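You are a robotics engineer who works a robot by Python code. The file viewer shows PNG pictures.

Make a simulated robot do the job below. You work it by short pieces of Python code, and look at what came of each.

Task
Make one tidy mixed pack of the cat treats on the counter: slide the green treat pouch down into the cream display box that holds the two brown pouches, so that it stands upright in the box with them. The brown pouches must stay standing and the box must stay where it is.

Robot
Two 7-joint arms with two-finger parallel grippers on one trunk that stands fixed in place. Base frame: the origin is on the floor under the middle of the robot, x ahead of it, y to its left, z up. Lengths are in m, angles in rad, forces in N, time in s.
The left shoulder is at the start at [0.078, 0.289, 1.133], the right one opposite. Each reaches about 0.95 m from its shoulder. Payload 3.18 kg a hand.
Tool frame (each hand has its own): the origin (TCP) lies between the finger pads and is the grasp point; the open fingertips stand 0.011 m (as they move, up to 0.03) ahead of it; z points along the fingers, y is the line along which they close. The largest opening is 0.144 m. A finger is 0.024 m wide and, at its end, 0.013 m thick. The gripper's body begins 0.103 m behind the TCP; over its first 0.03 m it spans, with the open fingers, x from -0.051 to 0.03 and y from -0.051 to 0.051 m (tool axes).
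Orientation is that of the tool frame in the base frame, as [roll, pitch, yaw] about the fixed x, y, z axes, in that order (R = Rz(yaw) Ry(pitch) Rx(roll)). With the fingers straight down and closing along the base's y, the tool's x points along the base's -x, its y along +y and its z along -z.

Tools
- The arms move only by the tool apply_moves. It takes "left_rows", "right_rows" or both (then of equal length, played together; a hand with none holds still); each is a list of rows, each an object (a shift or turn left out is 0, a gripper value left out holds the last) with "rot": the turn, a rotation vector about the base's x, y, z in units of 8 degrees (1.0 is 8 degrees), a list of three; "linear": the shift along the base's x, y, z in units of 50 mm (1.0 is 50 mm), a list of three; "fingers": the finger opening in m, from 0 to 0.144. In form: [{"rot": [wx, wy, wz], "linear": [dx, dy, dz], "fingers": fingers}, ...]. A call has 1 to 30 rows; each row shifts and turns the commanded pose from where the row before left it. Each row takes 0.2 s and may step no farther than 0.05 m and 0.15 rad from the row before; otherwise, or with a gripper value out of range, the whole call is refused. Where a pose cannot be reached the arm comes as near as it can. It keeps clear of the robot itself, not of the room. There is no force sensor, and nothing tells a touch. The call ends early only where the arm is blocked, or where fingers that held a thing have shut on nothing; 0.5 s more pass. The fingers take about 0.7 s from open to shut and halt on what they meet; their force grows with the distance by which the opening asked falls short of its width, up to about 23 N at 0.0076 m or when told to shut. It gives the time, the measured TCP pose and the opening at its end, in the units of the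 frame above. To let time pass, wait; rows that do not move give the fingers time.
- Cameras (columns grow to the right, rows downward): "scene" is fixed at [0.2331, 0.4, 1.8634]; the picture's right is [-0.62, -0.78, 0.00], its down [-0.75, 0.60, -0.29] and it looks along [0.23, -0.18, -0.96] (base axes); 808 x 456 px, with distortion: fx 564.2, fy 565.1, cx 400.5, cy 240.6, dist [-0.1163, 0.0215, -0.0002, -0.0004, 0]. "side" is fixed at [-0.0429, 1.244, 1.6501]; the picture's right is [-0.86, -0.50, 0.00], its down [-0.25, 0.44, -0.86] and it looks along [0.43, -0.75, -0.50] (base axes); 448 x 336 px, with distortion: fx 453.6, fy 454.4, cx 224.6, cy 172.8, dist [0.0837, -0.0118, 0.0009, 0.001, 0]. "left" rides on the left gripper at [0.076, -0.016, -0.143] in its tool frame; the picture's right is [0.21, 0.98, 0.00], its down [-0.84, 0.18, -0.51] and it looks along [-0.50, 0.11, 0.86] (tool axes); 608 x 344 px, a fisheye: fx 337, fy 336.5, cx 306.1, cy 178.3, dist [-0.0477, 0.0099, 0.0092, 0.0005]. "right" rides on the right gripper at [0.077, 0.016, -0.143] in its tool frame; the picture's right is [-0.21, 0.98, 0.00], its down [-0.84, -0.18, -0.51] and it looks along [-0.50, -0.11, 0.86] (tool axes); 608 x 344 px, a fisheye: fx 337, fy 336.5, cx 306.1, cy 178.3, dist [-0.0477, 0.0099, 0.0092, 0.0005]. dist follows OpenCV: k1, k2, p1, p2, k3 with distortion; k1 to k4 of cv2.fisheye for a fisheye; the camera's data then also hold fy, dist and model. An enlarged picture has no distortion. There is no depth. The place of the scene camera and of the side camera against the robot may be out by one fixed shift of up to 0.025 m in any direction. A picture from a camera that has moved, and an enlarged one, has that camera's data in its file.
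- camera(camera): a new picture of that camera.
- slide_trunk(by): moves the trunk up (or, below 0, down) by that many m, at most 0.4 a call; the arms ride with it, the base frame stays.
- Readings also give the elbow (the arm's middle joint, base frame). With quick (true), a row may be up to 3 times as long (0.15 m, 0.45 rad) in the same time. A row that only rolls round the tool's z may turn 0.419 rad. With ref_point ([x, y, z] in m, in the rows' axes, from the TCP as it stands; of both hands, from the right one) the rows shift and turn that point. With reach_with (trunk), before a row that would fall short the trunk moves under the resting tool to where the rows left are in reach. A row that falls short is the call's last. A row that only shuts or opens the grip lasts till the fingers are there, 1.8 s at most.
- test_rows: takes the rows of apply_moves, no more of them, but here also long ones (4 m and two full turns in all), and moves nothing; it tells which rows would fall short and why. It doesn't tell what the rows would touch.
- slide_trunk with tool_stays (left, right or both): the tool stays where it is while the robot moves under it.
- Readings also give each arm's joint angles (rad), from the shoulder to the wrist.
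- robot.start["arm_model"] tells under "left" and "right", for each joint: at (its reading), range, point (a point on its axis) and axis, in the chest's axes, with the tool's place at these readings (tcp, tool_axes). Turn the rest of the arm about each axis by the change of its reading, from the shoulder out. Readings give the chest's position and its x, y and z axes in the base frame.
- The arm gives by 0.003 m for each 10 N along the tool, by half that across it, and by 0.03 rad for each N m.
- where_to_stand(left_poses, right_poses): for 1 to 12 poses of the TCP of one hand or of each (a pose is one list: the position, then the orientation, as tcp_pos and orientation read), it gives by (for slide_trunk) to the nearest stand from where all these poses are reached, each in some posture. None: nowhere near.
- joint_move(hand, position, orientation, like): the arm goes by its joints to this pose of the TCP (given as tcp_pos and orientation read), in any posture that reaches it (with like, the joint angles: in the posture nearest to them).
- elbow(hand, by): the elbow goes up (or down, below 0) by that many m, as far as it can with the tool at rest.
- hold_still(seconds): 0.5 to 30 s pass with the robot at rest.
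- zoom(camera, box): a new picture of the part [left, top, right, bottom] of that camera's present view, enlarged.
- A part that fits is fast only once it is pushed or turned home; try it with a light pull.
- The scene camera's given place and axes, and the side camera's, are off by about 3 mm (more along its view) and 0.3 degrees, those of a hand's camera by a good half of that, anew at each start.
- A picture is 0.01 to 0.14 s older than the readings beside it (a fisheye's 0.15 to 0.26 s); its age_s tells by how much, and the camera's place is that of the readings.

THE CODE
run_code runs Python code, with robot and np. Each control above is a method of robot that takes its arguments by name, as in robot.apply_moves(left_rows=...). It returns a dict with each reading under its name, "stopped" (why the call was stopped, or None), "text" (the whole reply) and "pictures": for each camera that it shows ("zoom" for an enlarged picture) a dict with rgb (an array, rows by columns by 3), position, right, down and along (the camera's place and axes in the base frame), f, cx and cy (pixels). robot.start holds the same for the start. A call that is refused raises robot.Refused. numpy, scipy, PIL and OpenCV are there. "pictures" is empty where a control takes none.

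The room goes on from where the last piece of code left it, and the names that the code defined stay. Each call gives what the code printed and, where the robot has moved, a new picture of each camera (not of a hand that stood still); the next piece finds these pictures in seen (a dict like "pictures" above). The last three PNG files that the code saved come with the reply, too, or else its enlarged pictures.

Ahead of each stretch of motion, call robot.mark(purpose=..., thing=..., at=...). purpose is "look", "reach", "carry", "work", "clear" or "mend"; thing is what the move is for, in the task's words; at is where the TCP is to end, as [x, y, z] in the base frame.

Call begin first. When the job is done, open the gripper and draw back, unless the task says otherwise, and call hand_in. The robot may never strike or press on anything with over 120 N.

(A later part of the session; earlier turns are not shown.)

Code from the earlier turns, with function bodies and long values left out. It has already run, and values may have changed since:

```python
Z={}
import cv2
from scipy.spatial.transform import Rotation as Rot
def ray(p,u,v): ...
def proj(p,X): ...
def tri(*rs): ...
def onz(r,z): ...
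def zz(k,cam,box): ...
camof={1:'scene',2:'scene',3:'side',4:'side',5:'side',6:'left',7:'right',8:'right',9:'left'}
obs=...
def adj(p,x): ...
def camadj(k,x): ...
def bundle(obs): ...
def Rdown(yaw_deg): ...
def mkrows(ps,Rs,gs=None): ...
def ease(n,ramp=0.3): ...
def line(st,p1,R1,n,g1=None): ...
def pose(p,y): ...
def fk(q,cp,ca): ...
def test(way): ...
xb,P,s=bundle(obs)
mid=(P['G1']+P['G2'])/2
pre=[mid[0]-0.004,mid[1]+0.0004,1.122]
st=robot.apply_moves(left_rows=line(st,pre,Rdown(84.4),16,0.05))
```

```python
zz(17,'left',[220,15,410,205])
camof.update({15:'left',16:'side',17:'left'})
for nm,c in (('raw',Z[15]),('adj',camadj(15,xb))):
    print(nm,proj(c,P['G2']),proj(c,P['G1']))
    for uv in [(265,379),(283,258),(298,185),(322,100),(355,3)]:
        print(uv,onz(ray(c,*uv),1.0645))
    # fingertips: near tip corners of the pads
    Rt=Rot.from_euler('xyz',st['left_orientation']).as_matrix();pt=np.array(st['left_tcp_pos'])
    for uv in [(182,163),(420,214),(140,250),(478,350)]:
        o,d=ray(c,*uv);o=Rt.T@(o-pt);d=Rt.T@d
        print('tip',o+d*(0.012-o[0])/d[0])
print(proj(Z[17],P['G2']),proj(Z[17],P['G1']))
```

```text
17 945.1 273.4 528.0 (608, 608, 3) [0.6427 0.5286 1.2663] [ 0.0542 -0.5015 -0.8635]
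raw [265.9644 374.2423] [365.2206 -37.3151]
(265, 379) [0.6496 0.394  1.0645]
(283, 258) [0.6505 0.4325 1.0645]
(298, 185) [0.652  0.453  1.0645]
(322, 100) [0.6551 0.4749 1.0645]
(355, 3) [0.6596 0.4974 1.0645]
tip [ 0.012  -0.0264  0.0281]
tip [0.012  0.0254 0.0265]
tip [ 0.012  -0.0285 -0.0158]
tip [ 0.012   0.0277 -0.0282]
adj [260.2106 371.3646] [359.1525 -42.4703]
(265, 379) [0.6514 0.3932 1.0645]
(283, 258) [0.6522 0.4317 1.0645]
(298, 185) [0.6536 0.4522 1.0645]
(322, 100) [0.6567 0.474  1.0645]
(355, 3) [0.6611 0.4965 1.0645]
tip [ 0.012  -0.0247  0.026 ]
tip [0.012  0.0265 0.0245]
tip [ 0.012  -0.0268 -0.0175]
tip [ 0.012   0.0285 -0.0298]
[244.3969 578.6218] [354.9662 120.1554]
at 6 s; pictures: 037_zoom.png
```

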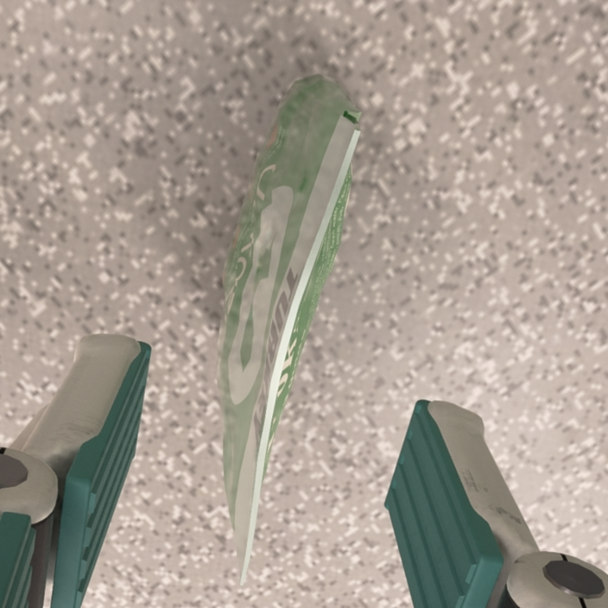

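```python
obs['G1'][17]=(358,129);obs['G2'][17]=(243,585)
xb,P,s=bundle(obs)
print(xb[:24].reshape(4,6),xb[24:27],np.sqrt(np.mean(s.fun**2)),np.abs(s.fun).max())
for n in ['G1','G2','b1','b2','A','B','C','D','Ab','Cb']:print(n,P[n])
c=camadj(13,xb);zt=(P['G1'][2]+P['G2'][2])/2;zb=(P['b1'][2]+P['b2'][2])/2
print('top',onz(ray(c,200,358),zt),'bandlow',onz(ray(c,222,301),zb))
c=camadj(1,xb)
print('top',onz(ray(c,336,176),zt),'bandlow',onz(ray(c,363,208),zb))
c=camadj(17,xb)
print('top',onz(ray(c,277,383),zt),'bandlow',onz(ray(c,268,335),zb))
print('belly',onz(ray(c,228,260),0.94),onz(ray(c,340,250),0.94),onz(ray(c,320,75),0.93))
```

```text
[[ 0.0008 -0.0004 -0.0011  0.0023  0.0044  0.0035]
 [-0.0004  0.0006 -0.0016 -0.0006 -0.0025 -0.0048]
 [-0.0009  0.0006  0.0004  0.0008  0.0028 -0.0001]
 [-0.0027 -0.0005 -0.0003  0.0009 -0.0031 -0.0003]] [-0.0065 -0.0027  0.0036] 0.6974128254437296 3.490369435376953
G1 [0.6611 0.5037 1.0634]
G2 [0.6496 0.3926 1.0634]
b1 [0.6582 0.5034 1.0393]
b2 [0.6474 0.3936 1.0386]
A [0.337  0.5362 1.0082]
B [0.4352 0.6083 1.008 ]
C [0.4374 0.4001 0.9481]
D [0.5358 0.4728 0.9464]
Ab [0.3372 0.5356 0.9092]
Cb [0.439  0.4006 0.9071]
top [0.6528 0.4471 1.0634] bandlow [0.6494 0.4476 1.039 ]
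top [0.6513 0.4494 1.0634] bandlow [0.6482 0.4501 1.039 ]
top [0.6516 0.4484 1.0634] bandlow [0.649  0.4512 1.039 ]
belly [0.6354 0.4426 0.94  ] [0.673  0.4505 0.94  ] [0.6591 0.5024 0.93  ]
at 6 s; pictures: none, as the robot has not moved
```

```python
def Rtool(yaw,tilt=5.,side=0.):
    return Rdown(yaw)*Rot.from_euler('xy',np.radians([tilt,side]))
print(Rtool(84.1).as_matrix())
g=[0.652,0.4485,1.066]
robot.mark(purpose='reach',thing='green treat pouch',at=g)
rows=line(st,g,Rtool(84.1),7,0.03)
rows+=[{'fingers':0.015},{'fingers':0.0},{}]
st=robot.apply_moves(left_rows=rows);print(st['text'])
zz(18,'left',[220,15,430,225])
zz(19,'side',[110,130,200,230])
```

```text
[[ 0.1028  0.9909 -0.0867]
 [ 0.9947 -0.1024  0.009 ]
 [-0.     -0.0872 -0.9962]]
time: 8.6
left_tcp_pos: [0.6537, 0.4482, 1.0648]
left_orientation: [-3.06, -0.003, 1.461]
left_finger_gap: 0.0015
left_joint angles: [-1.161, 2.52, 0.819, 0.998, 2.667, -1.735, -0.962]
left_elbow: [0.3443, 0.4819, 1.3677]
right_tcp_pos: [0.3427, 0.0126, 1.3658]
right_orientation: [-3.14, -0.002, -3.141]
right_finger_gap: 0.1441
right_joint angles: [2.389, 0.147, -1.501, 1.534, -1.52, 2.185, -2.414]
right_elbow: [0.2995, -0.3113, 1.5339]
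left joints allow a turn about the tool's z of: [1.92, -4.014]
trunk travel left (down, up): [-0.345, 0.025]
chest position: [0.0301, 0.0014, 1.2658]
chest axes: [[1.0, 0.0, 0.0005], [0.0, 1.0, 0.0], [-0.0005, 0.0, 1.0]]
18 844.7 244.3 481.4 (608, 608, 3) [0.658  0.5238 1.2104] [-0.0202 -0.4955 -0.8683]
19 1515.1 455.5 142.5 (333, 448, 3) [-0.0429  1.244   1.6501] [ 0.4336 -0.7472 -0.5037]
at 10 s; pictures: scene, left, side, 039_zoom.png, 040_zoom.png
```

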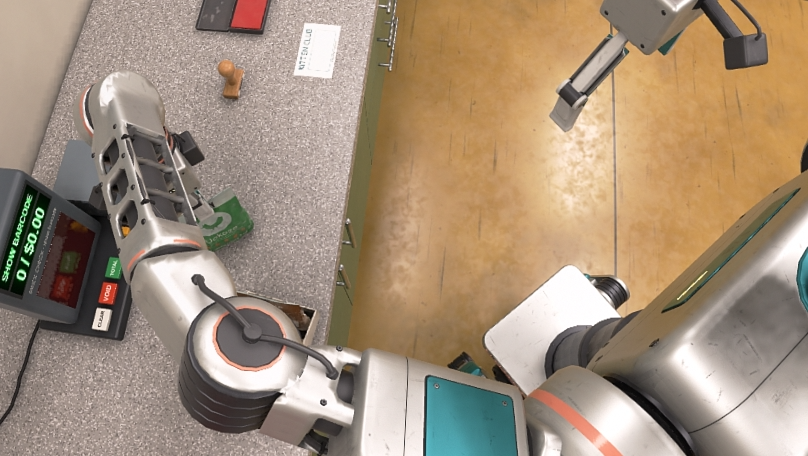

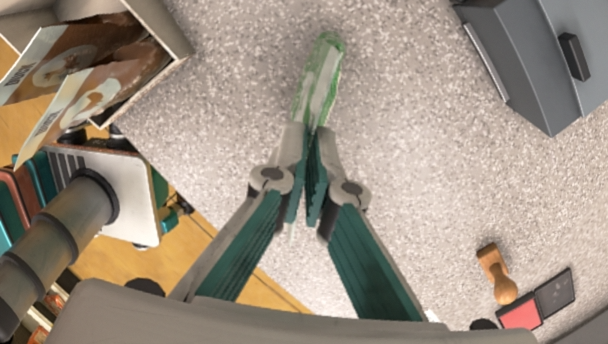

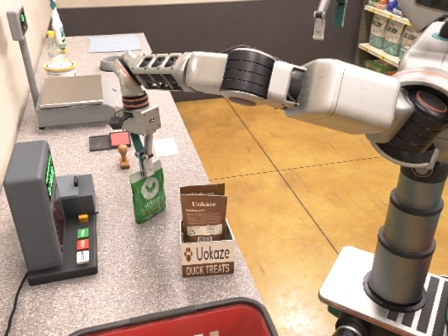

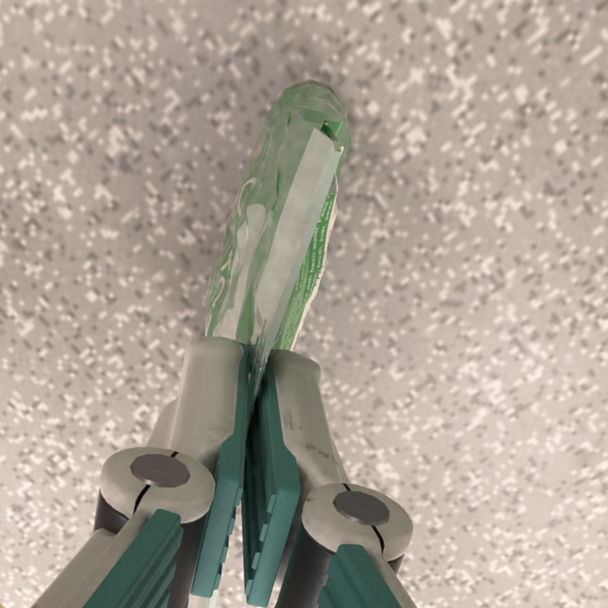

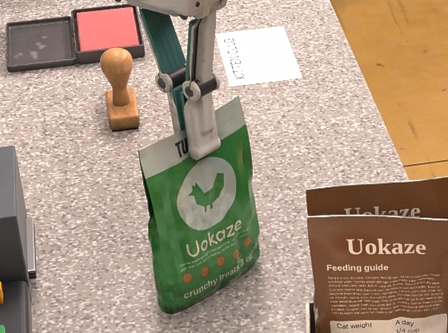

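```python
camof.update({18:'left',19:'side'})
st_grasp=st
M=(P['A']+P['B'])/2;u=((P['C']+P['D'])/2-M);u[2]=0;u/=np.linalg.norm(u);w=np.array([-u[1],u[0],0]);M[2]=0
def tobox(X):return np.array([(X-M)@u,(X-M)@w,X[2]])
def frombox(a,b,z):return M+a*u+b*w+np.array([0,0,z])
print('u',u,'w',w,np.degrees(np.arctan2(w[1],w[0])))
for n in ['A','B','C','D','p1e','p1f','p2e','p2f']:print(n,tobox(P[n]))
c=camadj(14,xb)
print([tobox(onz(ray(c,*uv),0.945)) for uv in [(510,235),(470,234),(440,228),(385,209),(350,192)]])
c=camadj(12,xb)
print([tobox(onz(ray(c,*uv),0.945)) for uv in [(323,137),(350,170),(385,238),(407,300)]])
yawb=np.degrees(np.arctan2(w[1],w[0]))+180
from scipy.interpolate import BSpline
def spline(ctrl,n,ramp=0.25):
    ctrl=np.array(ctrl,float);k=min(3,len(ctrl)-1)
    kn=np.concatenate([np.zeros(k),np.linspace(0,1,len(ctrl)-k+1),np.ones(k)])
    pts=BSpline(kn,ctrl,k)(np.linspace(0,1,500));L=np.concatenate([[0],np.cumsum(np.linalg.norm(np.diff(pts,axis=0),axis=1))])
    s=ease(n,ramp)*L[-1]
    return np.array([np.interp(s,L,pts[:,i]) for i in range(3)]).T
p0=np.array(st['left_tcp_pos']);R0=Rot.from_euler('xyz',st['left_orientation'])
hov=frombox(0.054,0,1.185)
n=26
ps=spline([p0,p0+[0,0,0.09],[0.63,0.475,1.245],[0.53,0.53,1.25],frombox(0.052,0.0,1.25),hov],n)
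sr=np.concatenate([np.zeros(4),ease(n-7),np.ones(3)])
Rend=Rtool(yawb,4.7);dy=yawb-np.degrees(st['left_orientation'][2])
fix=((Rot.from_euler('z',dy,degrees=True)*R0).inv()*Rend).as_rotvec()
Rs=[Rot.from_euler('z',dy*a,degrees=True)*R0*Rot.from_rotvec(fix*a) for a in sr]
# pouch as points in the tool frame
e=np.array([0.103,0.995,0]);nn=np.array([0.995,-0.103,0])
pp=np.array([np.array([0.654,0.448,z])+a*e+b*nn*(t) for z,t in ((0.909,1),(0.95,1),(1.0,.6),(1.063,.1)) for a in np.linspace(-.055,.055,9) for b in (-.02,0,.02)])
ppt=R0.inv().apply(pp-p0)
ob=np.array([np.r_[(P[a]+(P[b]-P[a])*t)[:2],z] for a,b in (('p1e','p1f'),('p2e','p2f')) for t in np.linspace(0,1,12) for z in (1.068,1.05,1.03)]+[P[a]+(P[b]-P[a])*t for a,b in ('AB','BD','AC') for t in np.linspace(0,1,20)])
for p,R in zip(ps,Rs):
    W=R.apply(ppt)+p
    print(p,round(np.degrees(R.as_euler('xyz')[2])%360),round(np.linalg.norm(W[:,None]-ob[None],axis=2).min(),3))
crow=mkrows(ps,Rs)
print(robot.test_rows(left_rows=crow)['text'])
```

```text
u [ 0.595  -0.8037  0.    ] w [0.8037 0.595  0.    ] 36.510648066547965
A [-0.0002 -0.0609  1.0082]
B [0.0002 0.0609 1.008 ]
C [ 0.1689 -0.0612  0.9481]
D [0.169  0.0612 0.9464]
p1e [ 0.1541 -0.0558  1.0653]
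p1f [0.1464 0.0558 1.0656]
p2e [ 0.0944 -0.056   1.0617]
p2f [0.1086 0.0549 1.0678]
[array([ 0.096 , -0.0505,  0.945 ]), array([ 0.0911, -0.0298,  0.945 ]), array([ 0.09  , -0.0135,  0.945 ]), array([0.0921, 0.018 , 0.945 ]), array([0.0958, 0.039 , 0.945 ])]
[array([ 0.0945, -0.0505,  0.945 ]), array([ 0.0895, -0.0322,  0.945 ]), array([0.0882, 0.0033, 0.945 ]), array([0.0917, 0.036 , 0.945 ])]
[0.6537 0.4482 1.0648] 84 0.1
[0.6537 0.4482 1.0672] 84 0.1
[0.6537 0.4483 1.0743] 84 0.101
[0.6535 0.4485 1.0856] 84 0.101
[0.653  0.449  1.1005] 84 0.099
[0.652  0.45   1.1181] 85 0.099
[0.6502 0.4519 1.1373] 89 0.101
[0.6474 0.4546 1.1569] 94 0.105
[0.6432 0.4584 1.176 ] 102 0.097
[0.6373 0.4636 1.1943] 110 0.085
[0.6288 0.4704 1.211 ] 119 0.07
[0.6175 0.4787 1.2251] 128 0.055
[0.6032 0.4879 1.2355] 137 0.041
[0.5868 0.497  1.2423] 146 0.032
[0.5691 0.5052 1.2461] 155 0.029
[0.5505 0.5123 1.248 ] 163 0.025
[0.5314 0.5179 1.2489] 172 0.025
[0.512  0.5222 1.2493] 181 0.026
[0.4923 0.5253 1.2491] 190 0.025
[0.4725 0.5274 1.2474] 199 0.024
[0.4532 0.5289 1.2426] 206 0.021
[0.4364 0.5295 1.2332] 212 0.019
[0.4253 0.5296 1.2196] 215 0.02
[0.4201 0.5293 1.2057] 217 0.02
[0.4185 0.5291 1.1945] 217 0.022
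[0.4182 0.5289 1.1874] 217 0.021
[0.4182 0.5288 1.185 ] 217 0.02
every row is in reach
at 10 s; pictures: scene, side
```

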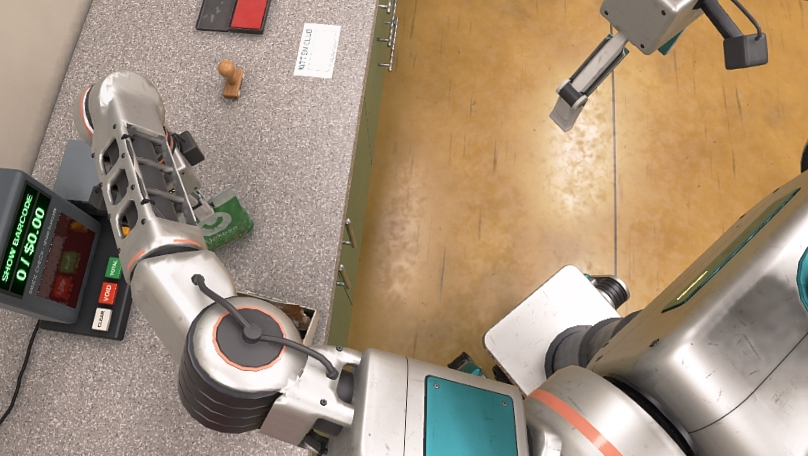

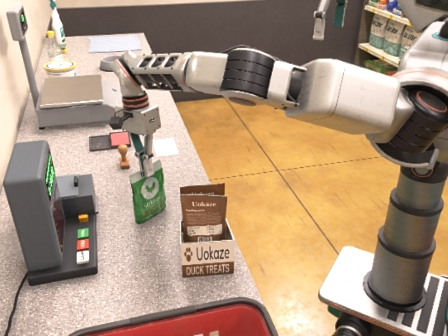

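```python
robot.mark(purpose='carry',thing='green treat pouch',at=[float(a) for a in hov])
st=robot.apply_moves(left_rows=crow);print(st['text'])
zz(20,'left',[200,0,420,220])
zz(21,'side',[150,130,270,290])
zz(22,'right',[490,0,608,130])
camof.update({20:'left',21:'side',22:'right'})
```

```text
Traceback (most recent call last):
  File "code15", line 3, in <module>
    st=robot.apply_moves(left_rows=crow);print(st['text'])
Refused: row 10 steps farther than a row can; nothing moved
at 10 s; pictures: scene, side
```

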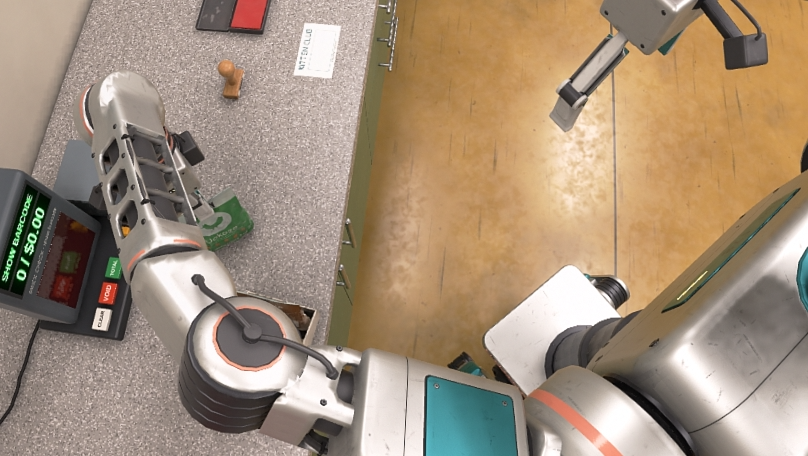

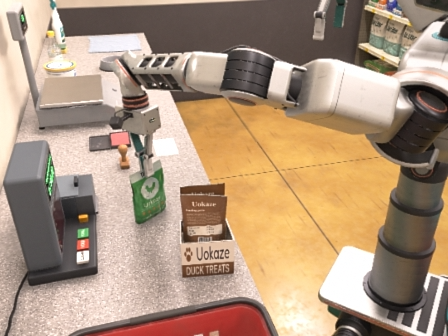

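```python
n=28
ps=spline([p0,p0+[0,0,0.09],[0.63,0.475,1.245],[0.53,0.53,1.25],frombox(0.052,0.0,1.25),hov],n)
sr=np.concatenate([np.zeros(3),ease(n-7),np.ones(4)])
Rs=[Rot.from_euler('z',dy*a,degrees=True)*R0*Rot.from_rotvec(fix*a) for a in sr]
crow=mkrows(ps,Rs)
mx=max(np.linalg.norm(r['rot'])*8 for r in crow);cl=min(np.linalg.norm((R.apply(ppt)+p)[:,None]-ob[None],axis=2).min() for p,R in zip(ps,Rs))
t=robot.test_rows(left_rows=crow)['text'];print(mx,cl,t)
assert mx<8.5 and cl>0.017 and t.startswith('every')
robot.mark(purpose='carry',thing='green treat pouch',at=[float(a) for a in hov])
st=robot.apply_moves(left_rows=crow);print(st['text'])
zz(20,'left',[200,0,420,220])
zz(21,'side',[150,130,270,290])
zz(22,'right',[490,0,608,130])
camof.update({20:'left',21:'side',22:'right'})
```

```text
8.077356631290728 0.016076421839154396 every row is in reach
Traceback (most recent call last):
  File "code16", line 9, in <module>
    assert mx<8.5 and cl>0.017 and t.startswith('every')
           ^^^^^^^^^^^^^^^^^^^^^^^^^^^^^^^^^^^^^^^^^^^^^
AssertionError
at 10 s; pictures: scene, side
```

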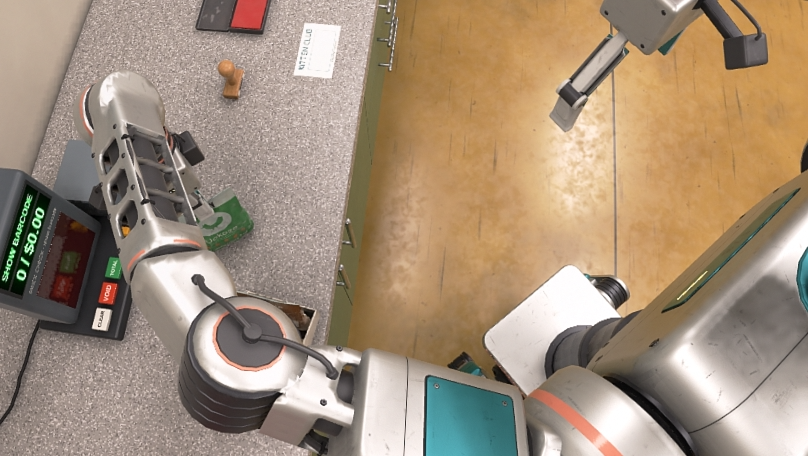

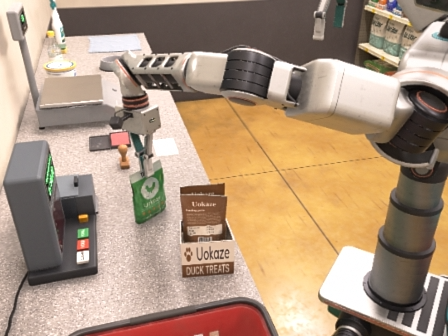

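```python
hov=frombox(0.052,0,1.185)
ps=spline([p0,p0+[0,0,0.09],[0.63,0.478,1.245],[0.53,0.538,1.25],frombox(0.048,0.0,1.25),hov],n)
crow=mkrows(ps,Rs)
mx=max(np.linalg.norm(r['rot'])*8 for r in crow);cl=min(np.linalg.norm((R.apply(ppt)+p)[:,None]-ob[None],axis=2).min() for p,R in zip(ps,Rs))
t=robot.test_rows(left_rows=crow)['text'];print(mx,cl,t)
assert mx<8.5 and cl>0.017 and t.startswith('every')
robot.mark(purpose='carry',thing='green treat pouch',at=[float(a) for a in hov])
st=robot.apply_moves(left_rows=crow);print(st['text'])
zz(20,'left',[200,0,420,220])
zz(21,'side',[150,130,270,290])
zz(22,'right',[490,0,608,130])
camof.update({20:'left',21:'side',22:'right'})
```

```text
8.077356631290728 0.019577660959332013 every row is in reach
time: 12.2
left_tcp_pos: [0.6368, 0.464, 1.1925]
left_orientation: [-3.063, 0.0, 2.052]
left_finger_gap: 0.0
left_joint angles: [-1.03, 2.485, 0.951, 0.909, 2.82, -2.094, -0.237]
left_elbow: [0.3186, 0.4908, 1.4065]
right_tcp_pos: [0.3426, 0.0123, 1.3658]
right_orientation: [-3.141, -0.002, -3.141]
right_finger_gap: 0.1441
right_joint angles: [2.389, 0.148, -1.501, 1.534, -1.52, 2.185, -2.414]
right_elbow: [0.2995, -0.3113, 1.5339]
left joints allow a turn about the tool's z of: [2.793, -3.142]
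trunk travel left (down, up): [-0.345, 0.024]
chest position: [0.0301, 0.0012, 1.266]
chest axes: [[1.0, 0.0, 0.0005], [0.0, 1.0, 0.0002], [-0.0005, -0.0002, 1.0]]
stopped in row 10 (left hand): the held thing left the tool; the commanded pose is now the measured one
20 789.8 292.0 499.8 (608, 608, 3) [0.5981 0.5286 1.3359] [ 0.2623 -0.422  -0.8678]
21 949.5 254.4 89.3 (333, 448, 3) [-0.0429  1.244   1.6501] [ 0.4336 -0.7472 -0.5037]
22 641.3 -399.9 654.4 (608, 608, 3) [0.2671 0.0282 1.5095] [ 0.4942 -0.1073 -0.8627]
at 12 s; pictures: scene, left, side, 050_zoom.png, 051_zoom.png, 052_zoom.png
```

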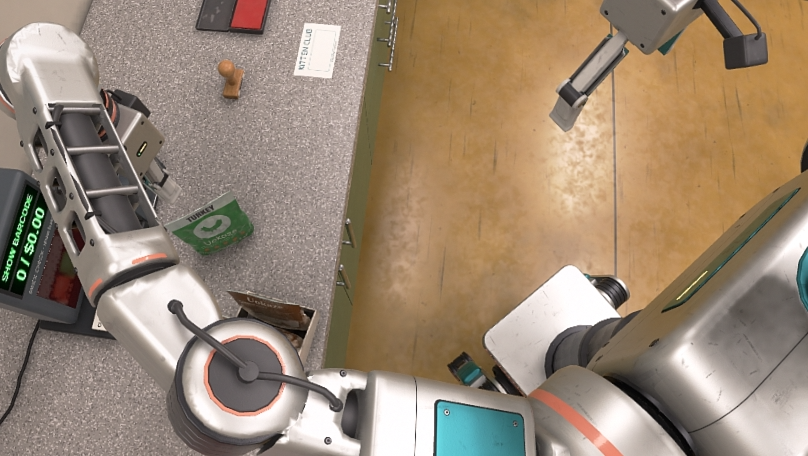

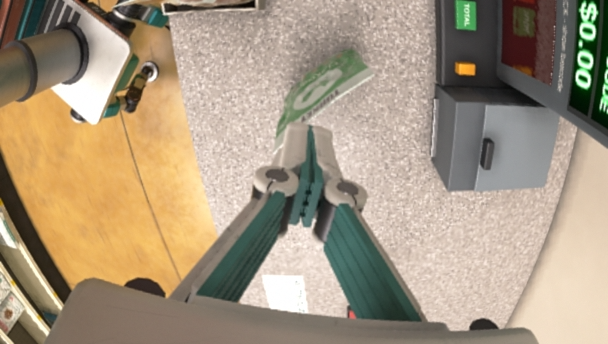

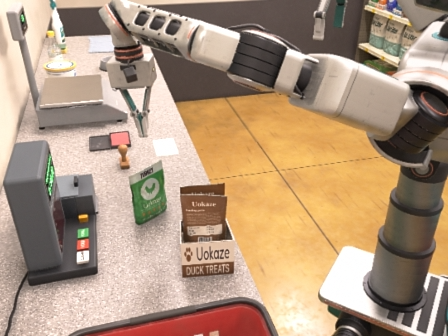

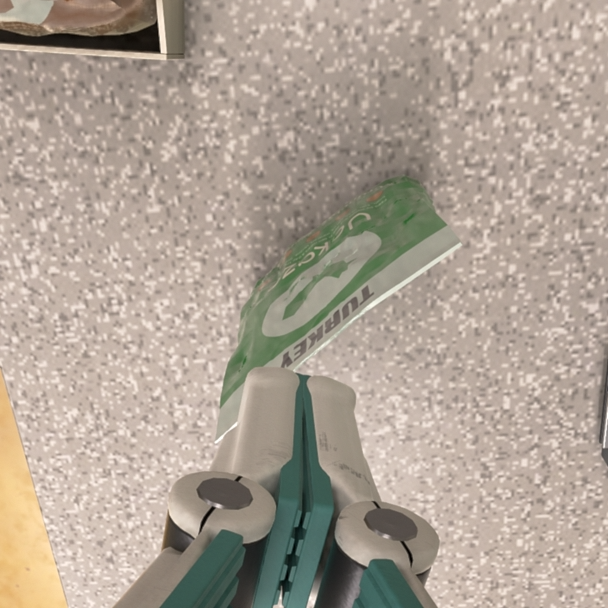

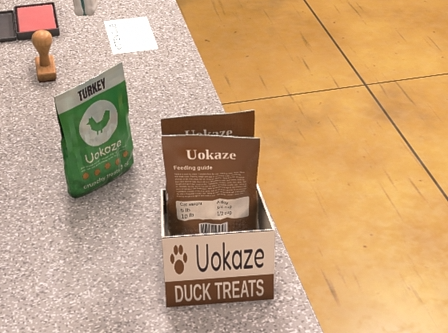

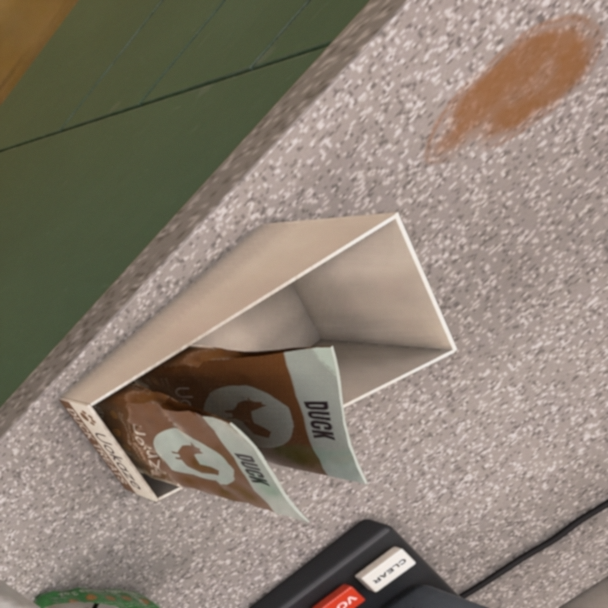

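```python
zz(23,'scene',[150,170,280,270])
zz(24,'side',[120,155,180,230])
zz(25,'left',[265,35,385,155])
camof.update({23:'scene',24:'side',25:'left'})
```

```text
23 2509.9 1244.5 321.3 (455, 808, 3) [0.2331 0.4    1.8634] [ 0.2279 -0.1812 -0.9567]
24 2020.7 555.0 78.9 (333, 448, 3) [-0.0429  1.244   1.6501] [ 0.4336 -0.7472 -0.5037]
25 1522.2 207.9 713.2 (608, 608, 3) [0.5981 0.5286 1.3359] [ 0.2623 -0.422  -0.8678]
at 12 s; pictures: 054_zoom.png, 055_zoom.png, 056_zoom.png
```

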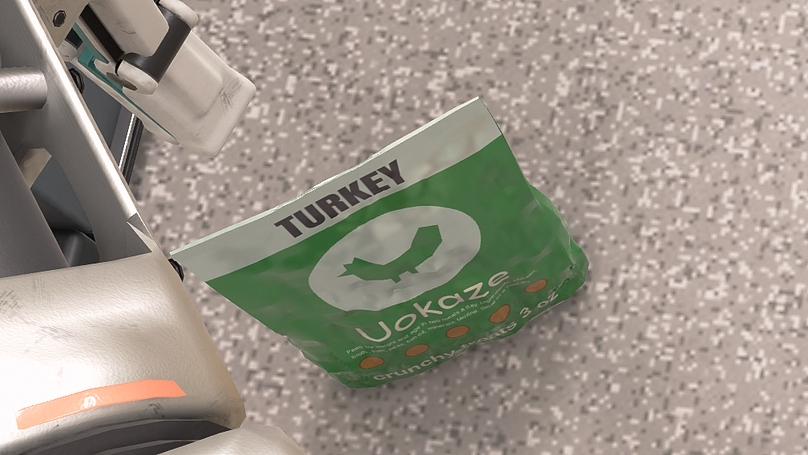

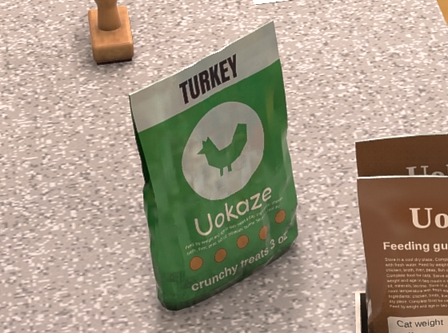

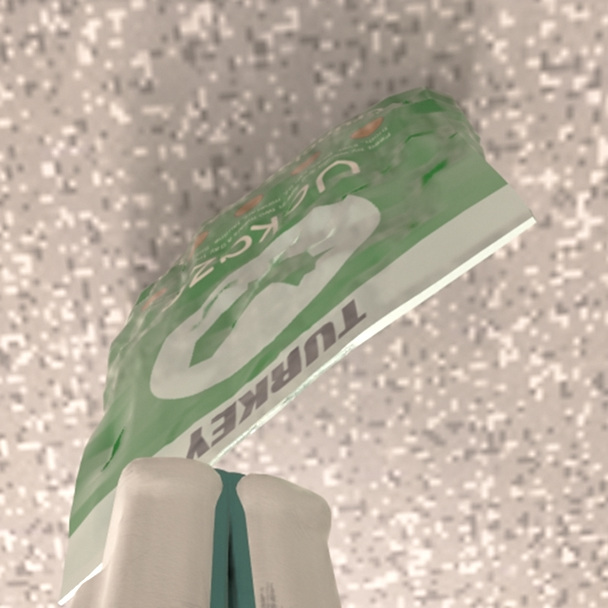

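```python
def T(**kw): return tri(*[ray(camadj(int(k[1:]),xb),*uv) for k,uv in kw.items()])
g1=T(z23=(171,254),z24=(129,95),z25=(536,219));g2=T(z23=(481,97),z24=(274,20),z25=(58,604))
print(g1,g2)
gm=(g1[0]+g2[0])/2;e=g1[0]-g2[0];print(gm,np.linalg.norm(e),np.degrees(np.arctan2(e[1],e[0])));e[2]=0;e/=np.linalg.norm(e);nn=np.array([e[1],-e[0],0])
def rel(X):return np.array([(X-gm)@e,(X-gm)@nn,X[2]])
for nm,t in dict(beak=T(z23=(339,276),z24=(197,153),z25=(318,252)),tail=T(z23=(437,224),z24=(243,122),z25=(192,370)),foot=T(z23=(397,281),z24=(221,173),z25=(248,282)),
  dot0=T(z23=(372,362),z24=(196,264),z25=(368,128)),dot2=T(z23=(458,332),z24=(243,243),z25=(249,205)),dot4=T(z23=(537,286),z24=(281,216),z25=(153,298)),
  b1=T(z23=(206,282),z24=(138,132),z25=(508,184)),b2=T(z23=(503,134),z24=(279,58),z25=(69,538))).items():print(nm,rel(t[0]),t[1])
print('top mid',rel(onz(ray(camadj(23,xb),328,178),gm[2])),rel(onz(ray(camadj(25,xb),305,385),gm[2])))
```

```text
(array([0.6613, 0.5083, 1.0629]), [0.0012, 0.0003, 0.0009]) (array([0.6435, 0.395 , 1.0636]), [0.001, 0.0005, 0.0011])
[0.6524 0.4517 1.0633] 0.11474259016679537 81.04893081656788
beak [ 0.0193 -0.0105  1.0099] [0.0013, 0.0016, 0.0025]
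tail [-0.0185 -0.0098  1.0124] [0.0005, 0.0012, 0.001]
foot [ 0.0031 -0.0126  0.9896] [0.0025, 0.0028, 0.005]
dot0 [ 0.0347 -0.0151  0.939 ] [0.0009, 0.0005, 0.0005]
dot2 [ 0.0008 -0.0202  0.9386] [0.0008, 0.0005, 0.0004]
dot4 [-0.0334 -0.0187  0.9399] [0.0007, 0.0002, 0.0005]
b1 [ 0.0563 -0.0028  1.0386] [0.001, 0.0003, 0.0008]
b2 [-0.0561 -0.0037  1.0387] [0.0009, 0.0007, 0.0011]
top mid [0.0002 0.     1.0633] [ 0.0086 -0.0039  1.0633]
at 12 s; pictures: none, as the robot has not moved
```

```python
p0=np.array(st['left_tcp_pos']);R0=Rot.from_euler('xyz',st['left_orientation'])
g=gm-0.002*nn;g[2]=1.015
n=14
ps=spline([p0,np.r_[g[:2],1.16],np.r_[g[:2],1.12],np.r_[g[:2],1.07],g],n,0.3)
sr=np.concatenate([ease(6,0.2),np.ones(n-6)])
wv=(Rtool(81.5,0)*R0.inv()).as_rotvec()
Rs=[Rot.from_rotvec(wv*a)*R0 for a in sr]
gs=[0,0.03]+[0.06]*(n-3)+[0.052,0.044]
print(ps)
rows=mkrows(ps,Rs,gs)+[{'fingers':0.032},{'fingers':0.021},{'fingers':0.012}]
t=robot.test_rows(left_rows=rows)['text'];print(t);assert t.startswith('every')
robot.mark(purpose='mend',thing='green treat pouch',at=[float(a) for a in g])
st=robot.apply_moves(left_rows=rows);print(st['text'])
zz(26,'left',[220,15,430,225])
zz(27,'side',[110,130,200,230])
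camof.update({26:'left',27:'side'})
```

```text
[[0.6368 0.464  1.1925]
 [0.6379 0.463  1.1898]
 [0.6409 0.4604 1.182 ]
 [0.6448 0.4569 1.1698]
 [0.6482 0.4539 1.1546]
 [0.65   0.4523 1.1383]
 [0.6504 0.452  1.1219]
 [0.6504 0.452  1.1054]
 [0.6504 0.452  1.0889]
 [0.6504 0.452  1.0725]
 [0.6504 0.452  1.056 ]
 [0.6504 0.452  1.0401]
 [0.6504 0.452  1.0268]
 [0.6504 0.452  1.0181]
 [0.6504 0.452  1.015 ]]
every row is in reach
time: 17.0
left_tcp_pos: [0.6513, 0.4522, 1.0149]
left_orientation: [3.137, 0.002, 1.418]
left_finger_gap: 0.0125
left_joint angles: [-1.161, 2.459, 0.74, 1.147, 2.538, -1.45, -1.073]
left_elbow: [0.3316, 0.5007, 1.3656]
right_tcp_pos: [0.3427, 0.0125, 1.3658]
right_orientation: [-3.14, -0.002, -3.141]
right_finger_gap: 0.1437
right_joint angles: [2.389, 0.148, -1.501, 1.534, -1.52, 2.185, -2.412]
right_elbow: [0.2995, -0.3113, 1.5339]
left joints allow a turn about the tool's z of: [1.92, -4.189]
trunk travel left (down, up): [-0.345, 0.024]
chest position: [0.0305, 0.0002, 1.267]
chest axes: [[1.0, 0.0, 0.0005], [0.0, 1.0, 0.0], [-0.0005, 0.0, 1.0]]
26 844.7 244.3 481.4 (608, 608, 3) [0.6453 0.5304 1.1572] [ 0.0329 -0.5062 -0.8619]
27 1515.1 455.5 142.5 (333, 448, 3) [-0.0429  1.244   1.6501] [ 0.4336 -0.7472 -0.5037]
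at 17 s; pictures: scene, left, side, 059_zoom.png, 060_zoom.png
```

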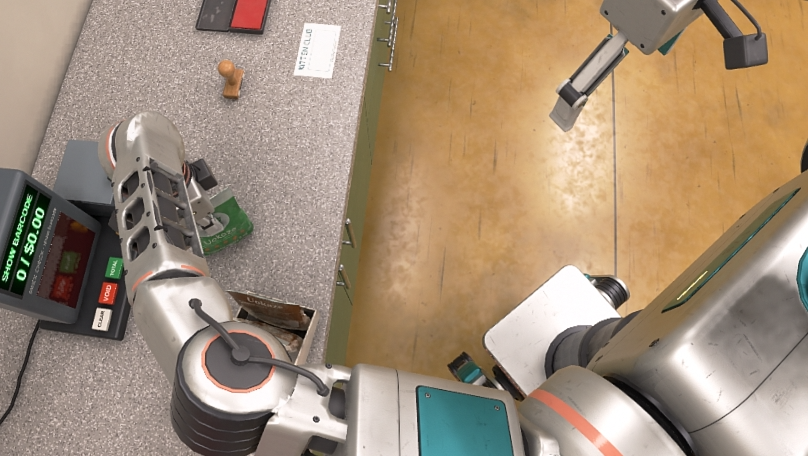

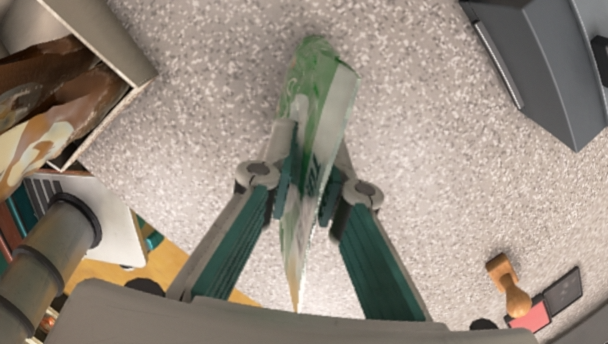

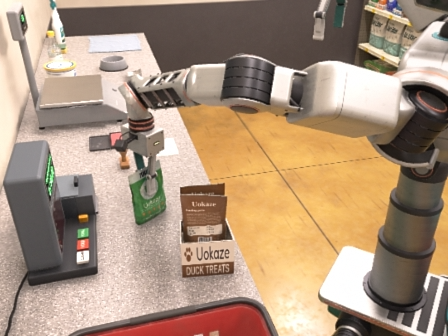

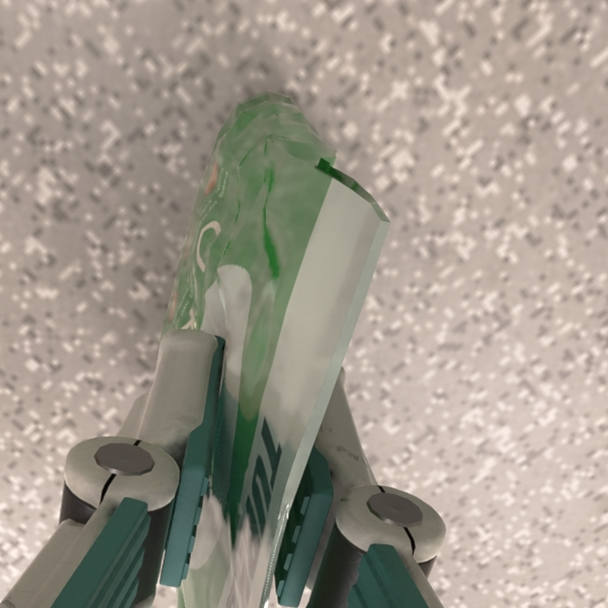

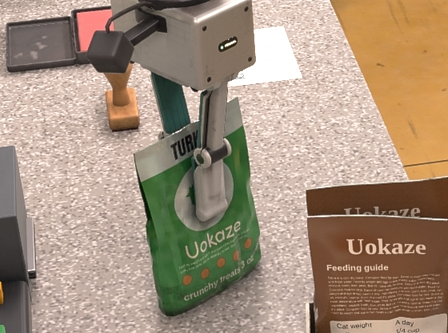

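```python
robot.mark(purpose='mend',thing='green treat pouch',at=[float(a) for a in g])
st=robot.apply_moves(left_rows=[{'fingers':0.004}]);print(st['text'])
zz(28,'left',[220,15,430,225])
zz(29,'side',[110,130,200,230])
camof.update({28:'left',29:'side'})
```

```text
time: 17.6
left_tcp_pos: [0.6512, 0.4523, 1.0145]
left_orientation: [3.137, 0.002, 1.418]
left_finger_gap: 0.0064
left_joint angles: [-1.162, 2.459, 0.74, 1.147, 2.536, -1.45, -1.073]
left_elbow: [0.3316, 0.5007, 1.3656]
right_tcp_pos: [0.3428, 0.0126, 1.3658]
right_orientation: [-3.14, -0.002, -3.141]
right_finger_gap: 0.1437
right_joint angles: [2.389, 0.148, -1.501, 1.534, -1.52, 2.185, -2.412]
right_elbow: [0.2995, -0.3113, 1.5339]
left joints allow a turn about the tool's z of: [1.92, -4.189]
trunk travel left (down, up): [-0.345, 0.024]
chest position: [0.0306, 0.0003, 1.267]
chest axes: [[1.0, 0.0, 0.0004], [0.0, 1.0, -0.0001], [-0.0004, 0.0001, 1.0]]
28 844.7 244.3 481.4 (608, 608, 3) [0.6452 0.5305 1.1568] [ 0.0328 -0.5062 -0.8618]
29 1515.1 455.5 142.5 (333, 448, 3) [-0.0429  1.244   1.6501] [ 0.4336 -0.7472 -0.5037]
at 18 s; pictures: scene, left, side, 063_zoom.png, 064_zoom.png
```

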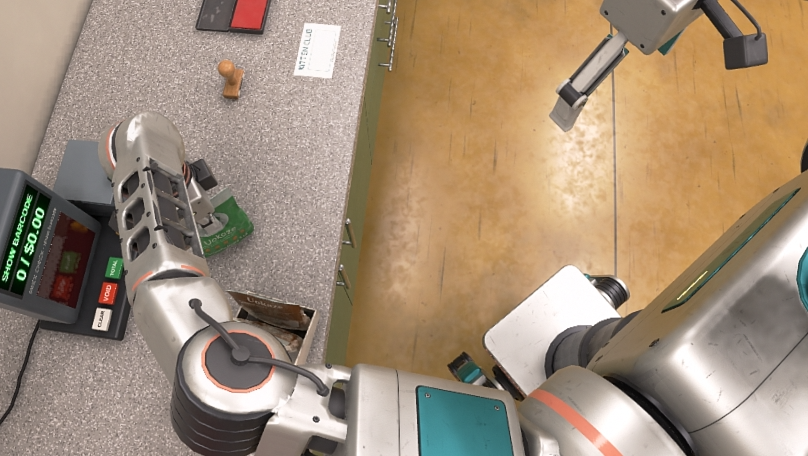

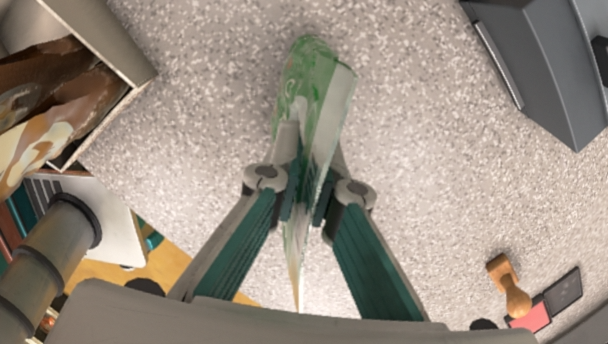

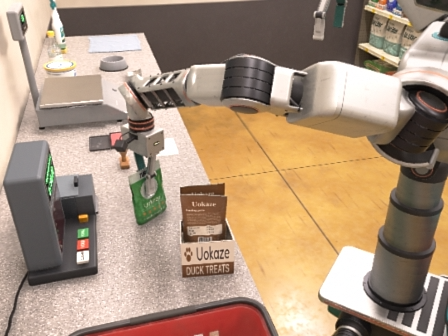

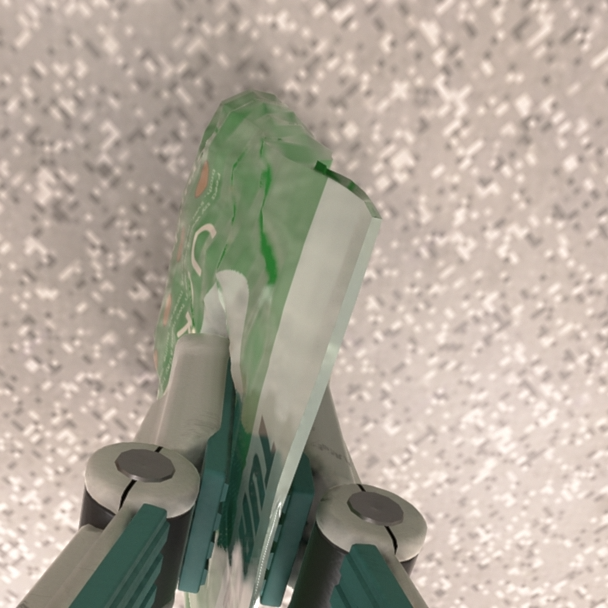

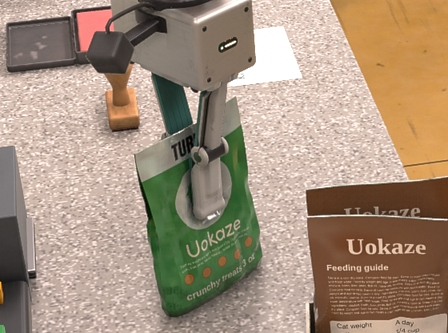

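```python
st_grasp=st
robot.mark(purpose='carry',thing='green treat pouch',at=[float(g[0]),float(g[1]),1.035])
st=robot.apply_moves(left_rows=[{'linear':[0,0,a/0.05]} for a in (0.005,0.010,0.005)]);print(st['text'])
zz(30,'left',[220,15,430,225])
s2=robot.hold_still(seconds=1.0);print(s2['time'],s2['left_finger_gap'])
zz(31,'left',[220,15,430,225])
zz(32,'side',[110,130,200,230])
camof.update({30:'left',31:'left',32:'side'})
def track(a,b,uv,r=18,s=40):
    A=cv2.cvtColor(Z[a]['rgb'],cv2.COLOR_RGB2GRAY);B=cv2.cvtColor(Z[b]['rgb'],cv2.COLOR_RGB2GRAY);x,y=uv
    m=cv2.matchTemplate(B[y-r-s:y+r+s,x-r-s:x+r+s],A[y-r:y+r,x-r:x+r],cv2.TM_CCOEFF_NORMED);_,v,_,l=cv2.minMaxLoc(m)
    return (l[0]-s,l[1]-s,round(v,2))
for uv in [(207,245),(322,172),(230,285),(300,250)]:print(uv,track(28,30,uv),track(30,31,uv))
```

```text
time: 18.9
left_tcp_pos: [0.6509, 0.4527, 1.0356]
left_orientation: [3.137, 0.002, 1.418]
left_finger_gap: 0.0061
left_joint angles: [-1.127, 2.459, 0.74, 1.148, 2.56, -1.491, -1.059]
left_elbow: [0.3286, 0.4991, 1.3724]
right_tcp_pos: [0.3428, 0.0126, 1.3658]
right_orientation: [-3.14, -0.002, -3.141]
right_finger_gap: 0.1437
right_joint angles: [2.389, 0.147, -1.501, 1.534, -1.52, 2.185, -2.412]
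right_elbow: [0.2992, -0.3086, 1.5326]
left joints allow a turn about the tool's z of: [1.92, -4.189]
trunk travel left (down, up): [-0.345, 0.024]
chest position: [0.0306, 0.0003, 1.267]
chest axes: [[1.0, 0.0, 0.0005], [0.0, 1.0, -0.0001], [-0.0005, 0.0001, 1.0]]
30 844.7 244.3 481.4 (608, 608, 3) [0.6442 0.5301 1.178 ] [ 0.0337 -0.5091 -0.86  ]
19.9 0.0061
31 844.7 244.3 481.4 (608, 608, 3) [0.6443 0.53   1.1779] [ 0.0326 -0.5087 -0.8603]
32 1515.1 455.5 142.5 (333, 448, 3) [-0.0429  1.244   1.6501] [ 0.4336 -0.7472 -0.5037]
(207, 245) (2, 2, 0.96) (0, -3, 0.96)
(322, 172) (3, 3, 0.97) (0, -3, 0.98)
(230, 285) (1, 2, 0.96) (0, -4, 0.99)
(300, 250) (5, 1, 0.99) (1, 0, 1.0)
at 20 s; pictures: scene, left, side, 067_zoom.png, 069_zoom.png, 070_zoom.png
```

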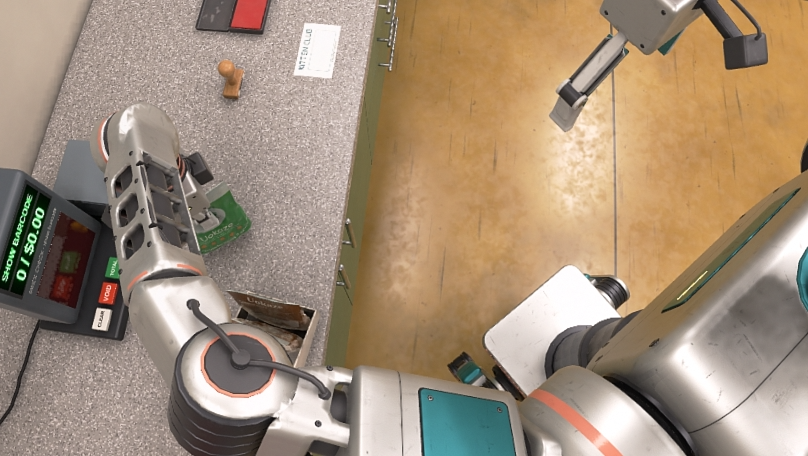

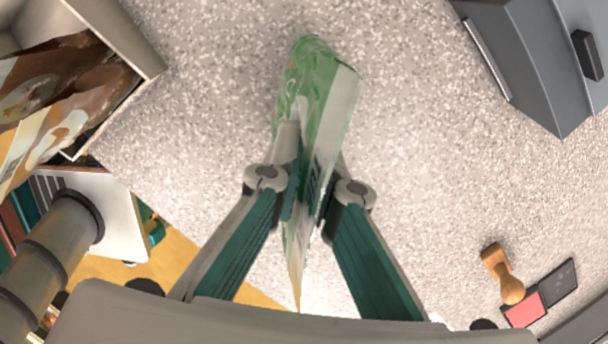

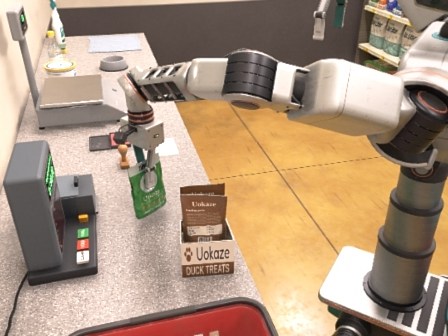

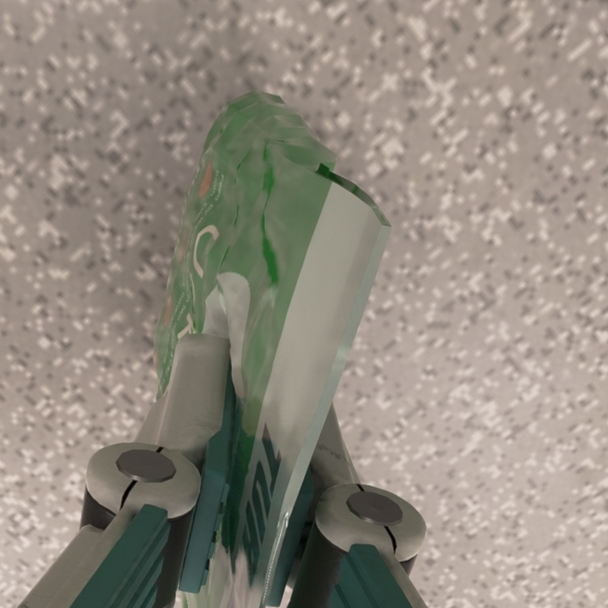

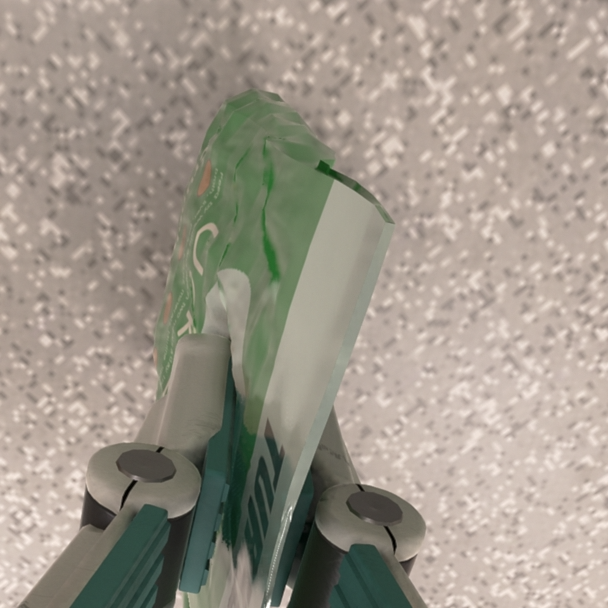

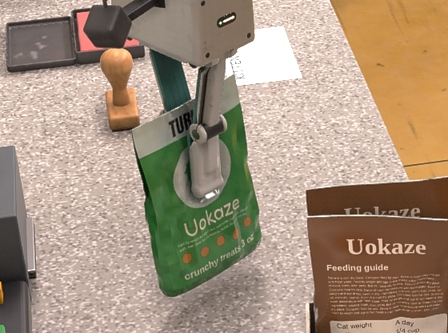

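```python
st=s2
p0=np.array(st['left_tcp_pos']);R0=Rot.from_euler('xyz',st['left_orientation'])
pg=np.array(st_grasp['left_tcp_pos'])
pp=np.array([np.r_[gm[:2],z]+a*e+b*nn*t for z,t in ((0.907,1),(0.95,1),(1.0,.6),(1.063,.1)) for a in np.linspace(-.056,.056,9) for b in (-.021,0,.021)])
ppt=R0.inv().apply(pp-pg)
hov=frombox(0.049,0,1.132)
n=25
ps=spline([p0,p0+[0,0,0.08],[0.63,0.48,1.2],[0.53,0.54,1.205],frombox(0.046,0.0,1.205),hov],n)
sr=np.concatenate([ease(n-4),np.ones(4)])
Rend=Rtool(yawb,0);dy=yawb-np.degrees(st['left_orientation'][2])
fix=((Rot.from_euler('z',dy,degrees=True)*R0).inv()*Rend).as_rotvec()
Rs=[Rot.from_euler('z',dy*a,degrees=True)*R0*Rot.from_rotvec(fix*a) for a in sr]
crow=mkrows(ps,Rs)
mx=max(np.linalg.norm(r['rot'])*8 for r in crow);cl=min(np.linalg.norm((R.apply(ppt)+p)[:,None]-ob[None],axis=2).min() for p,R in zip(ps,Rs))
t=robot.test_rows(left_rows=crow)['text'];print(mx,cl,t)
assert mx<8.5 and cl>0.015 and t.startswith('every')
robot.mark(purpose='carry',thing='green treat pouch',at=[float(a) for a in hov])
st=robot.apply_moves(left_rows=crow);print(st['text'])
zz(33,'left',[190,0,440,230])
zz(34,'side',[150,140,270,290])
zz(35,'right',[490,0,608,130])
camof.update({33:'left',34:'side',35:'right'})
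```

```text
8.22719995432441 0.021910869239282836 every row is in reach
time: 25.3
left_tcp_pos: [0.4157, 0.5332, 1.1311]
left_orientation: [-3.137, 0.001, -2.498]
left_finger_gap: 0.0061
left_joint angles: [-0.059, 1.99, 0.073, 1.916, 2.499, -1.728, 1.518]
left_elbow: [0.092, 0.6209, 1.4097]
right_tcp_pos: [0.3428, 0.0125, 1.3658]
right_orientation: [-3.14, -0.002, -3.141]
right_finger_gap: 0.1437
right_joint angles: [2.391, 0.147, -1.501, 1.532, -1.52, 2.187, -2.416]
right_elbow: [0.2989, -0.3121, 1.5352]
left joints allow a turn about the tool's z of: [4.887, -2.094]
trunk travel left (down, up): [-0.345, 0.024]
chest position: [0.03, -0.0009, 1.2648]
chest axes: [[1.0, 0.0, 0.0005], [0.0, 1.0, 0.0], [-0.0005, 0.0, 1.0]]
33 684.2 279.2 466.3 (608, 608, 3) [0.3639 0.4741 1.2733] [ 0.3367  0.379  -0.862 ]
34 1012.6 256.5 73.0 (333, 448, 3) [-0.0429  1.244   1.6501] [ 0.4336 -0.7472 -0.5037]
35 641.3 -399.9 654.4 (608, 608, 3) [0.2669 0.0283 1.5095] [ 0.4944 -0.1074 -0.8626]
at 25 s; pictures: scene, left, side, 074_zoom.png, 075_zoom.png, 076_zoom.png
```

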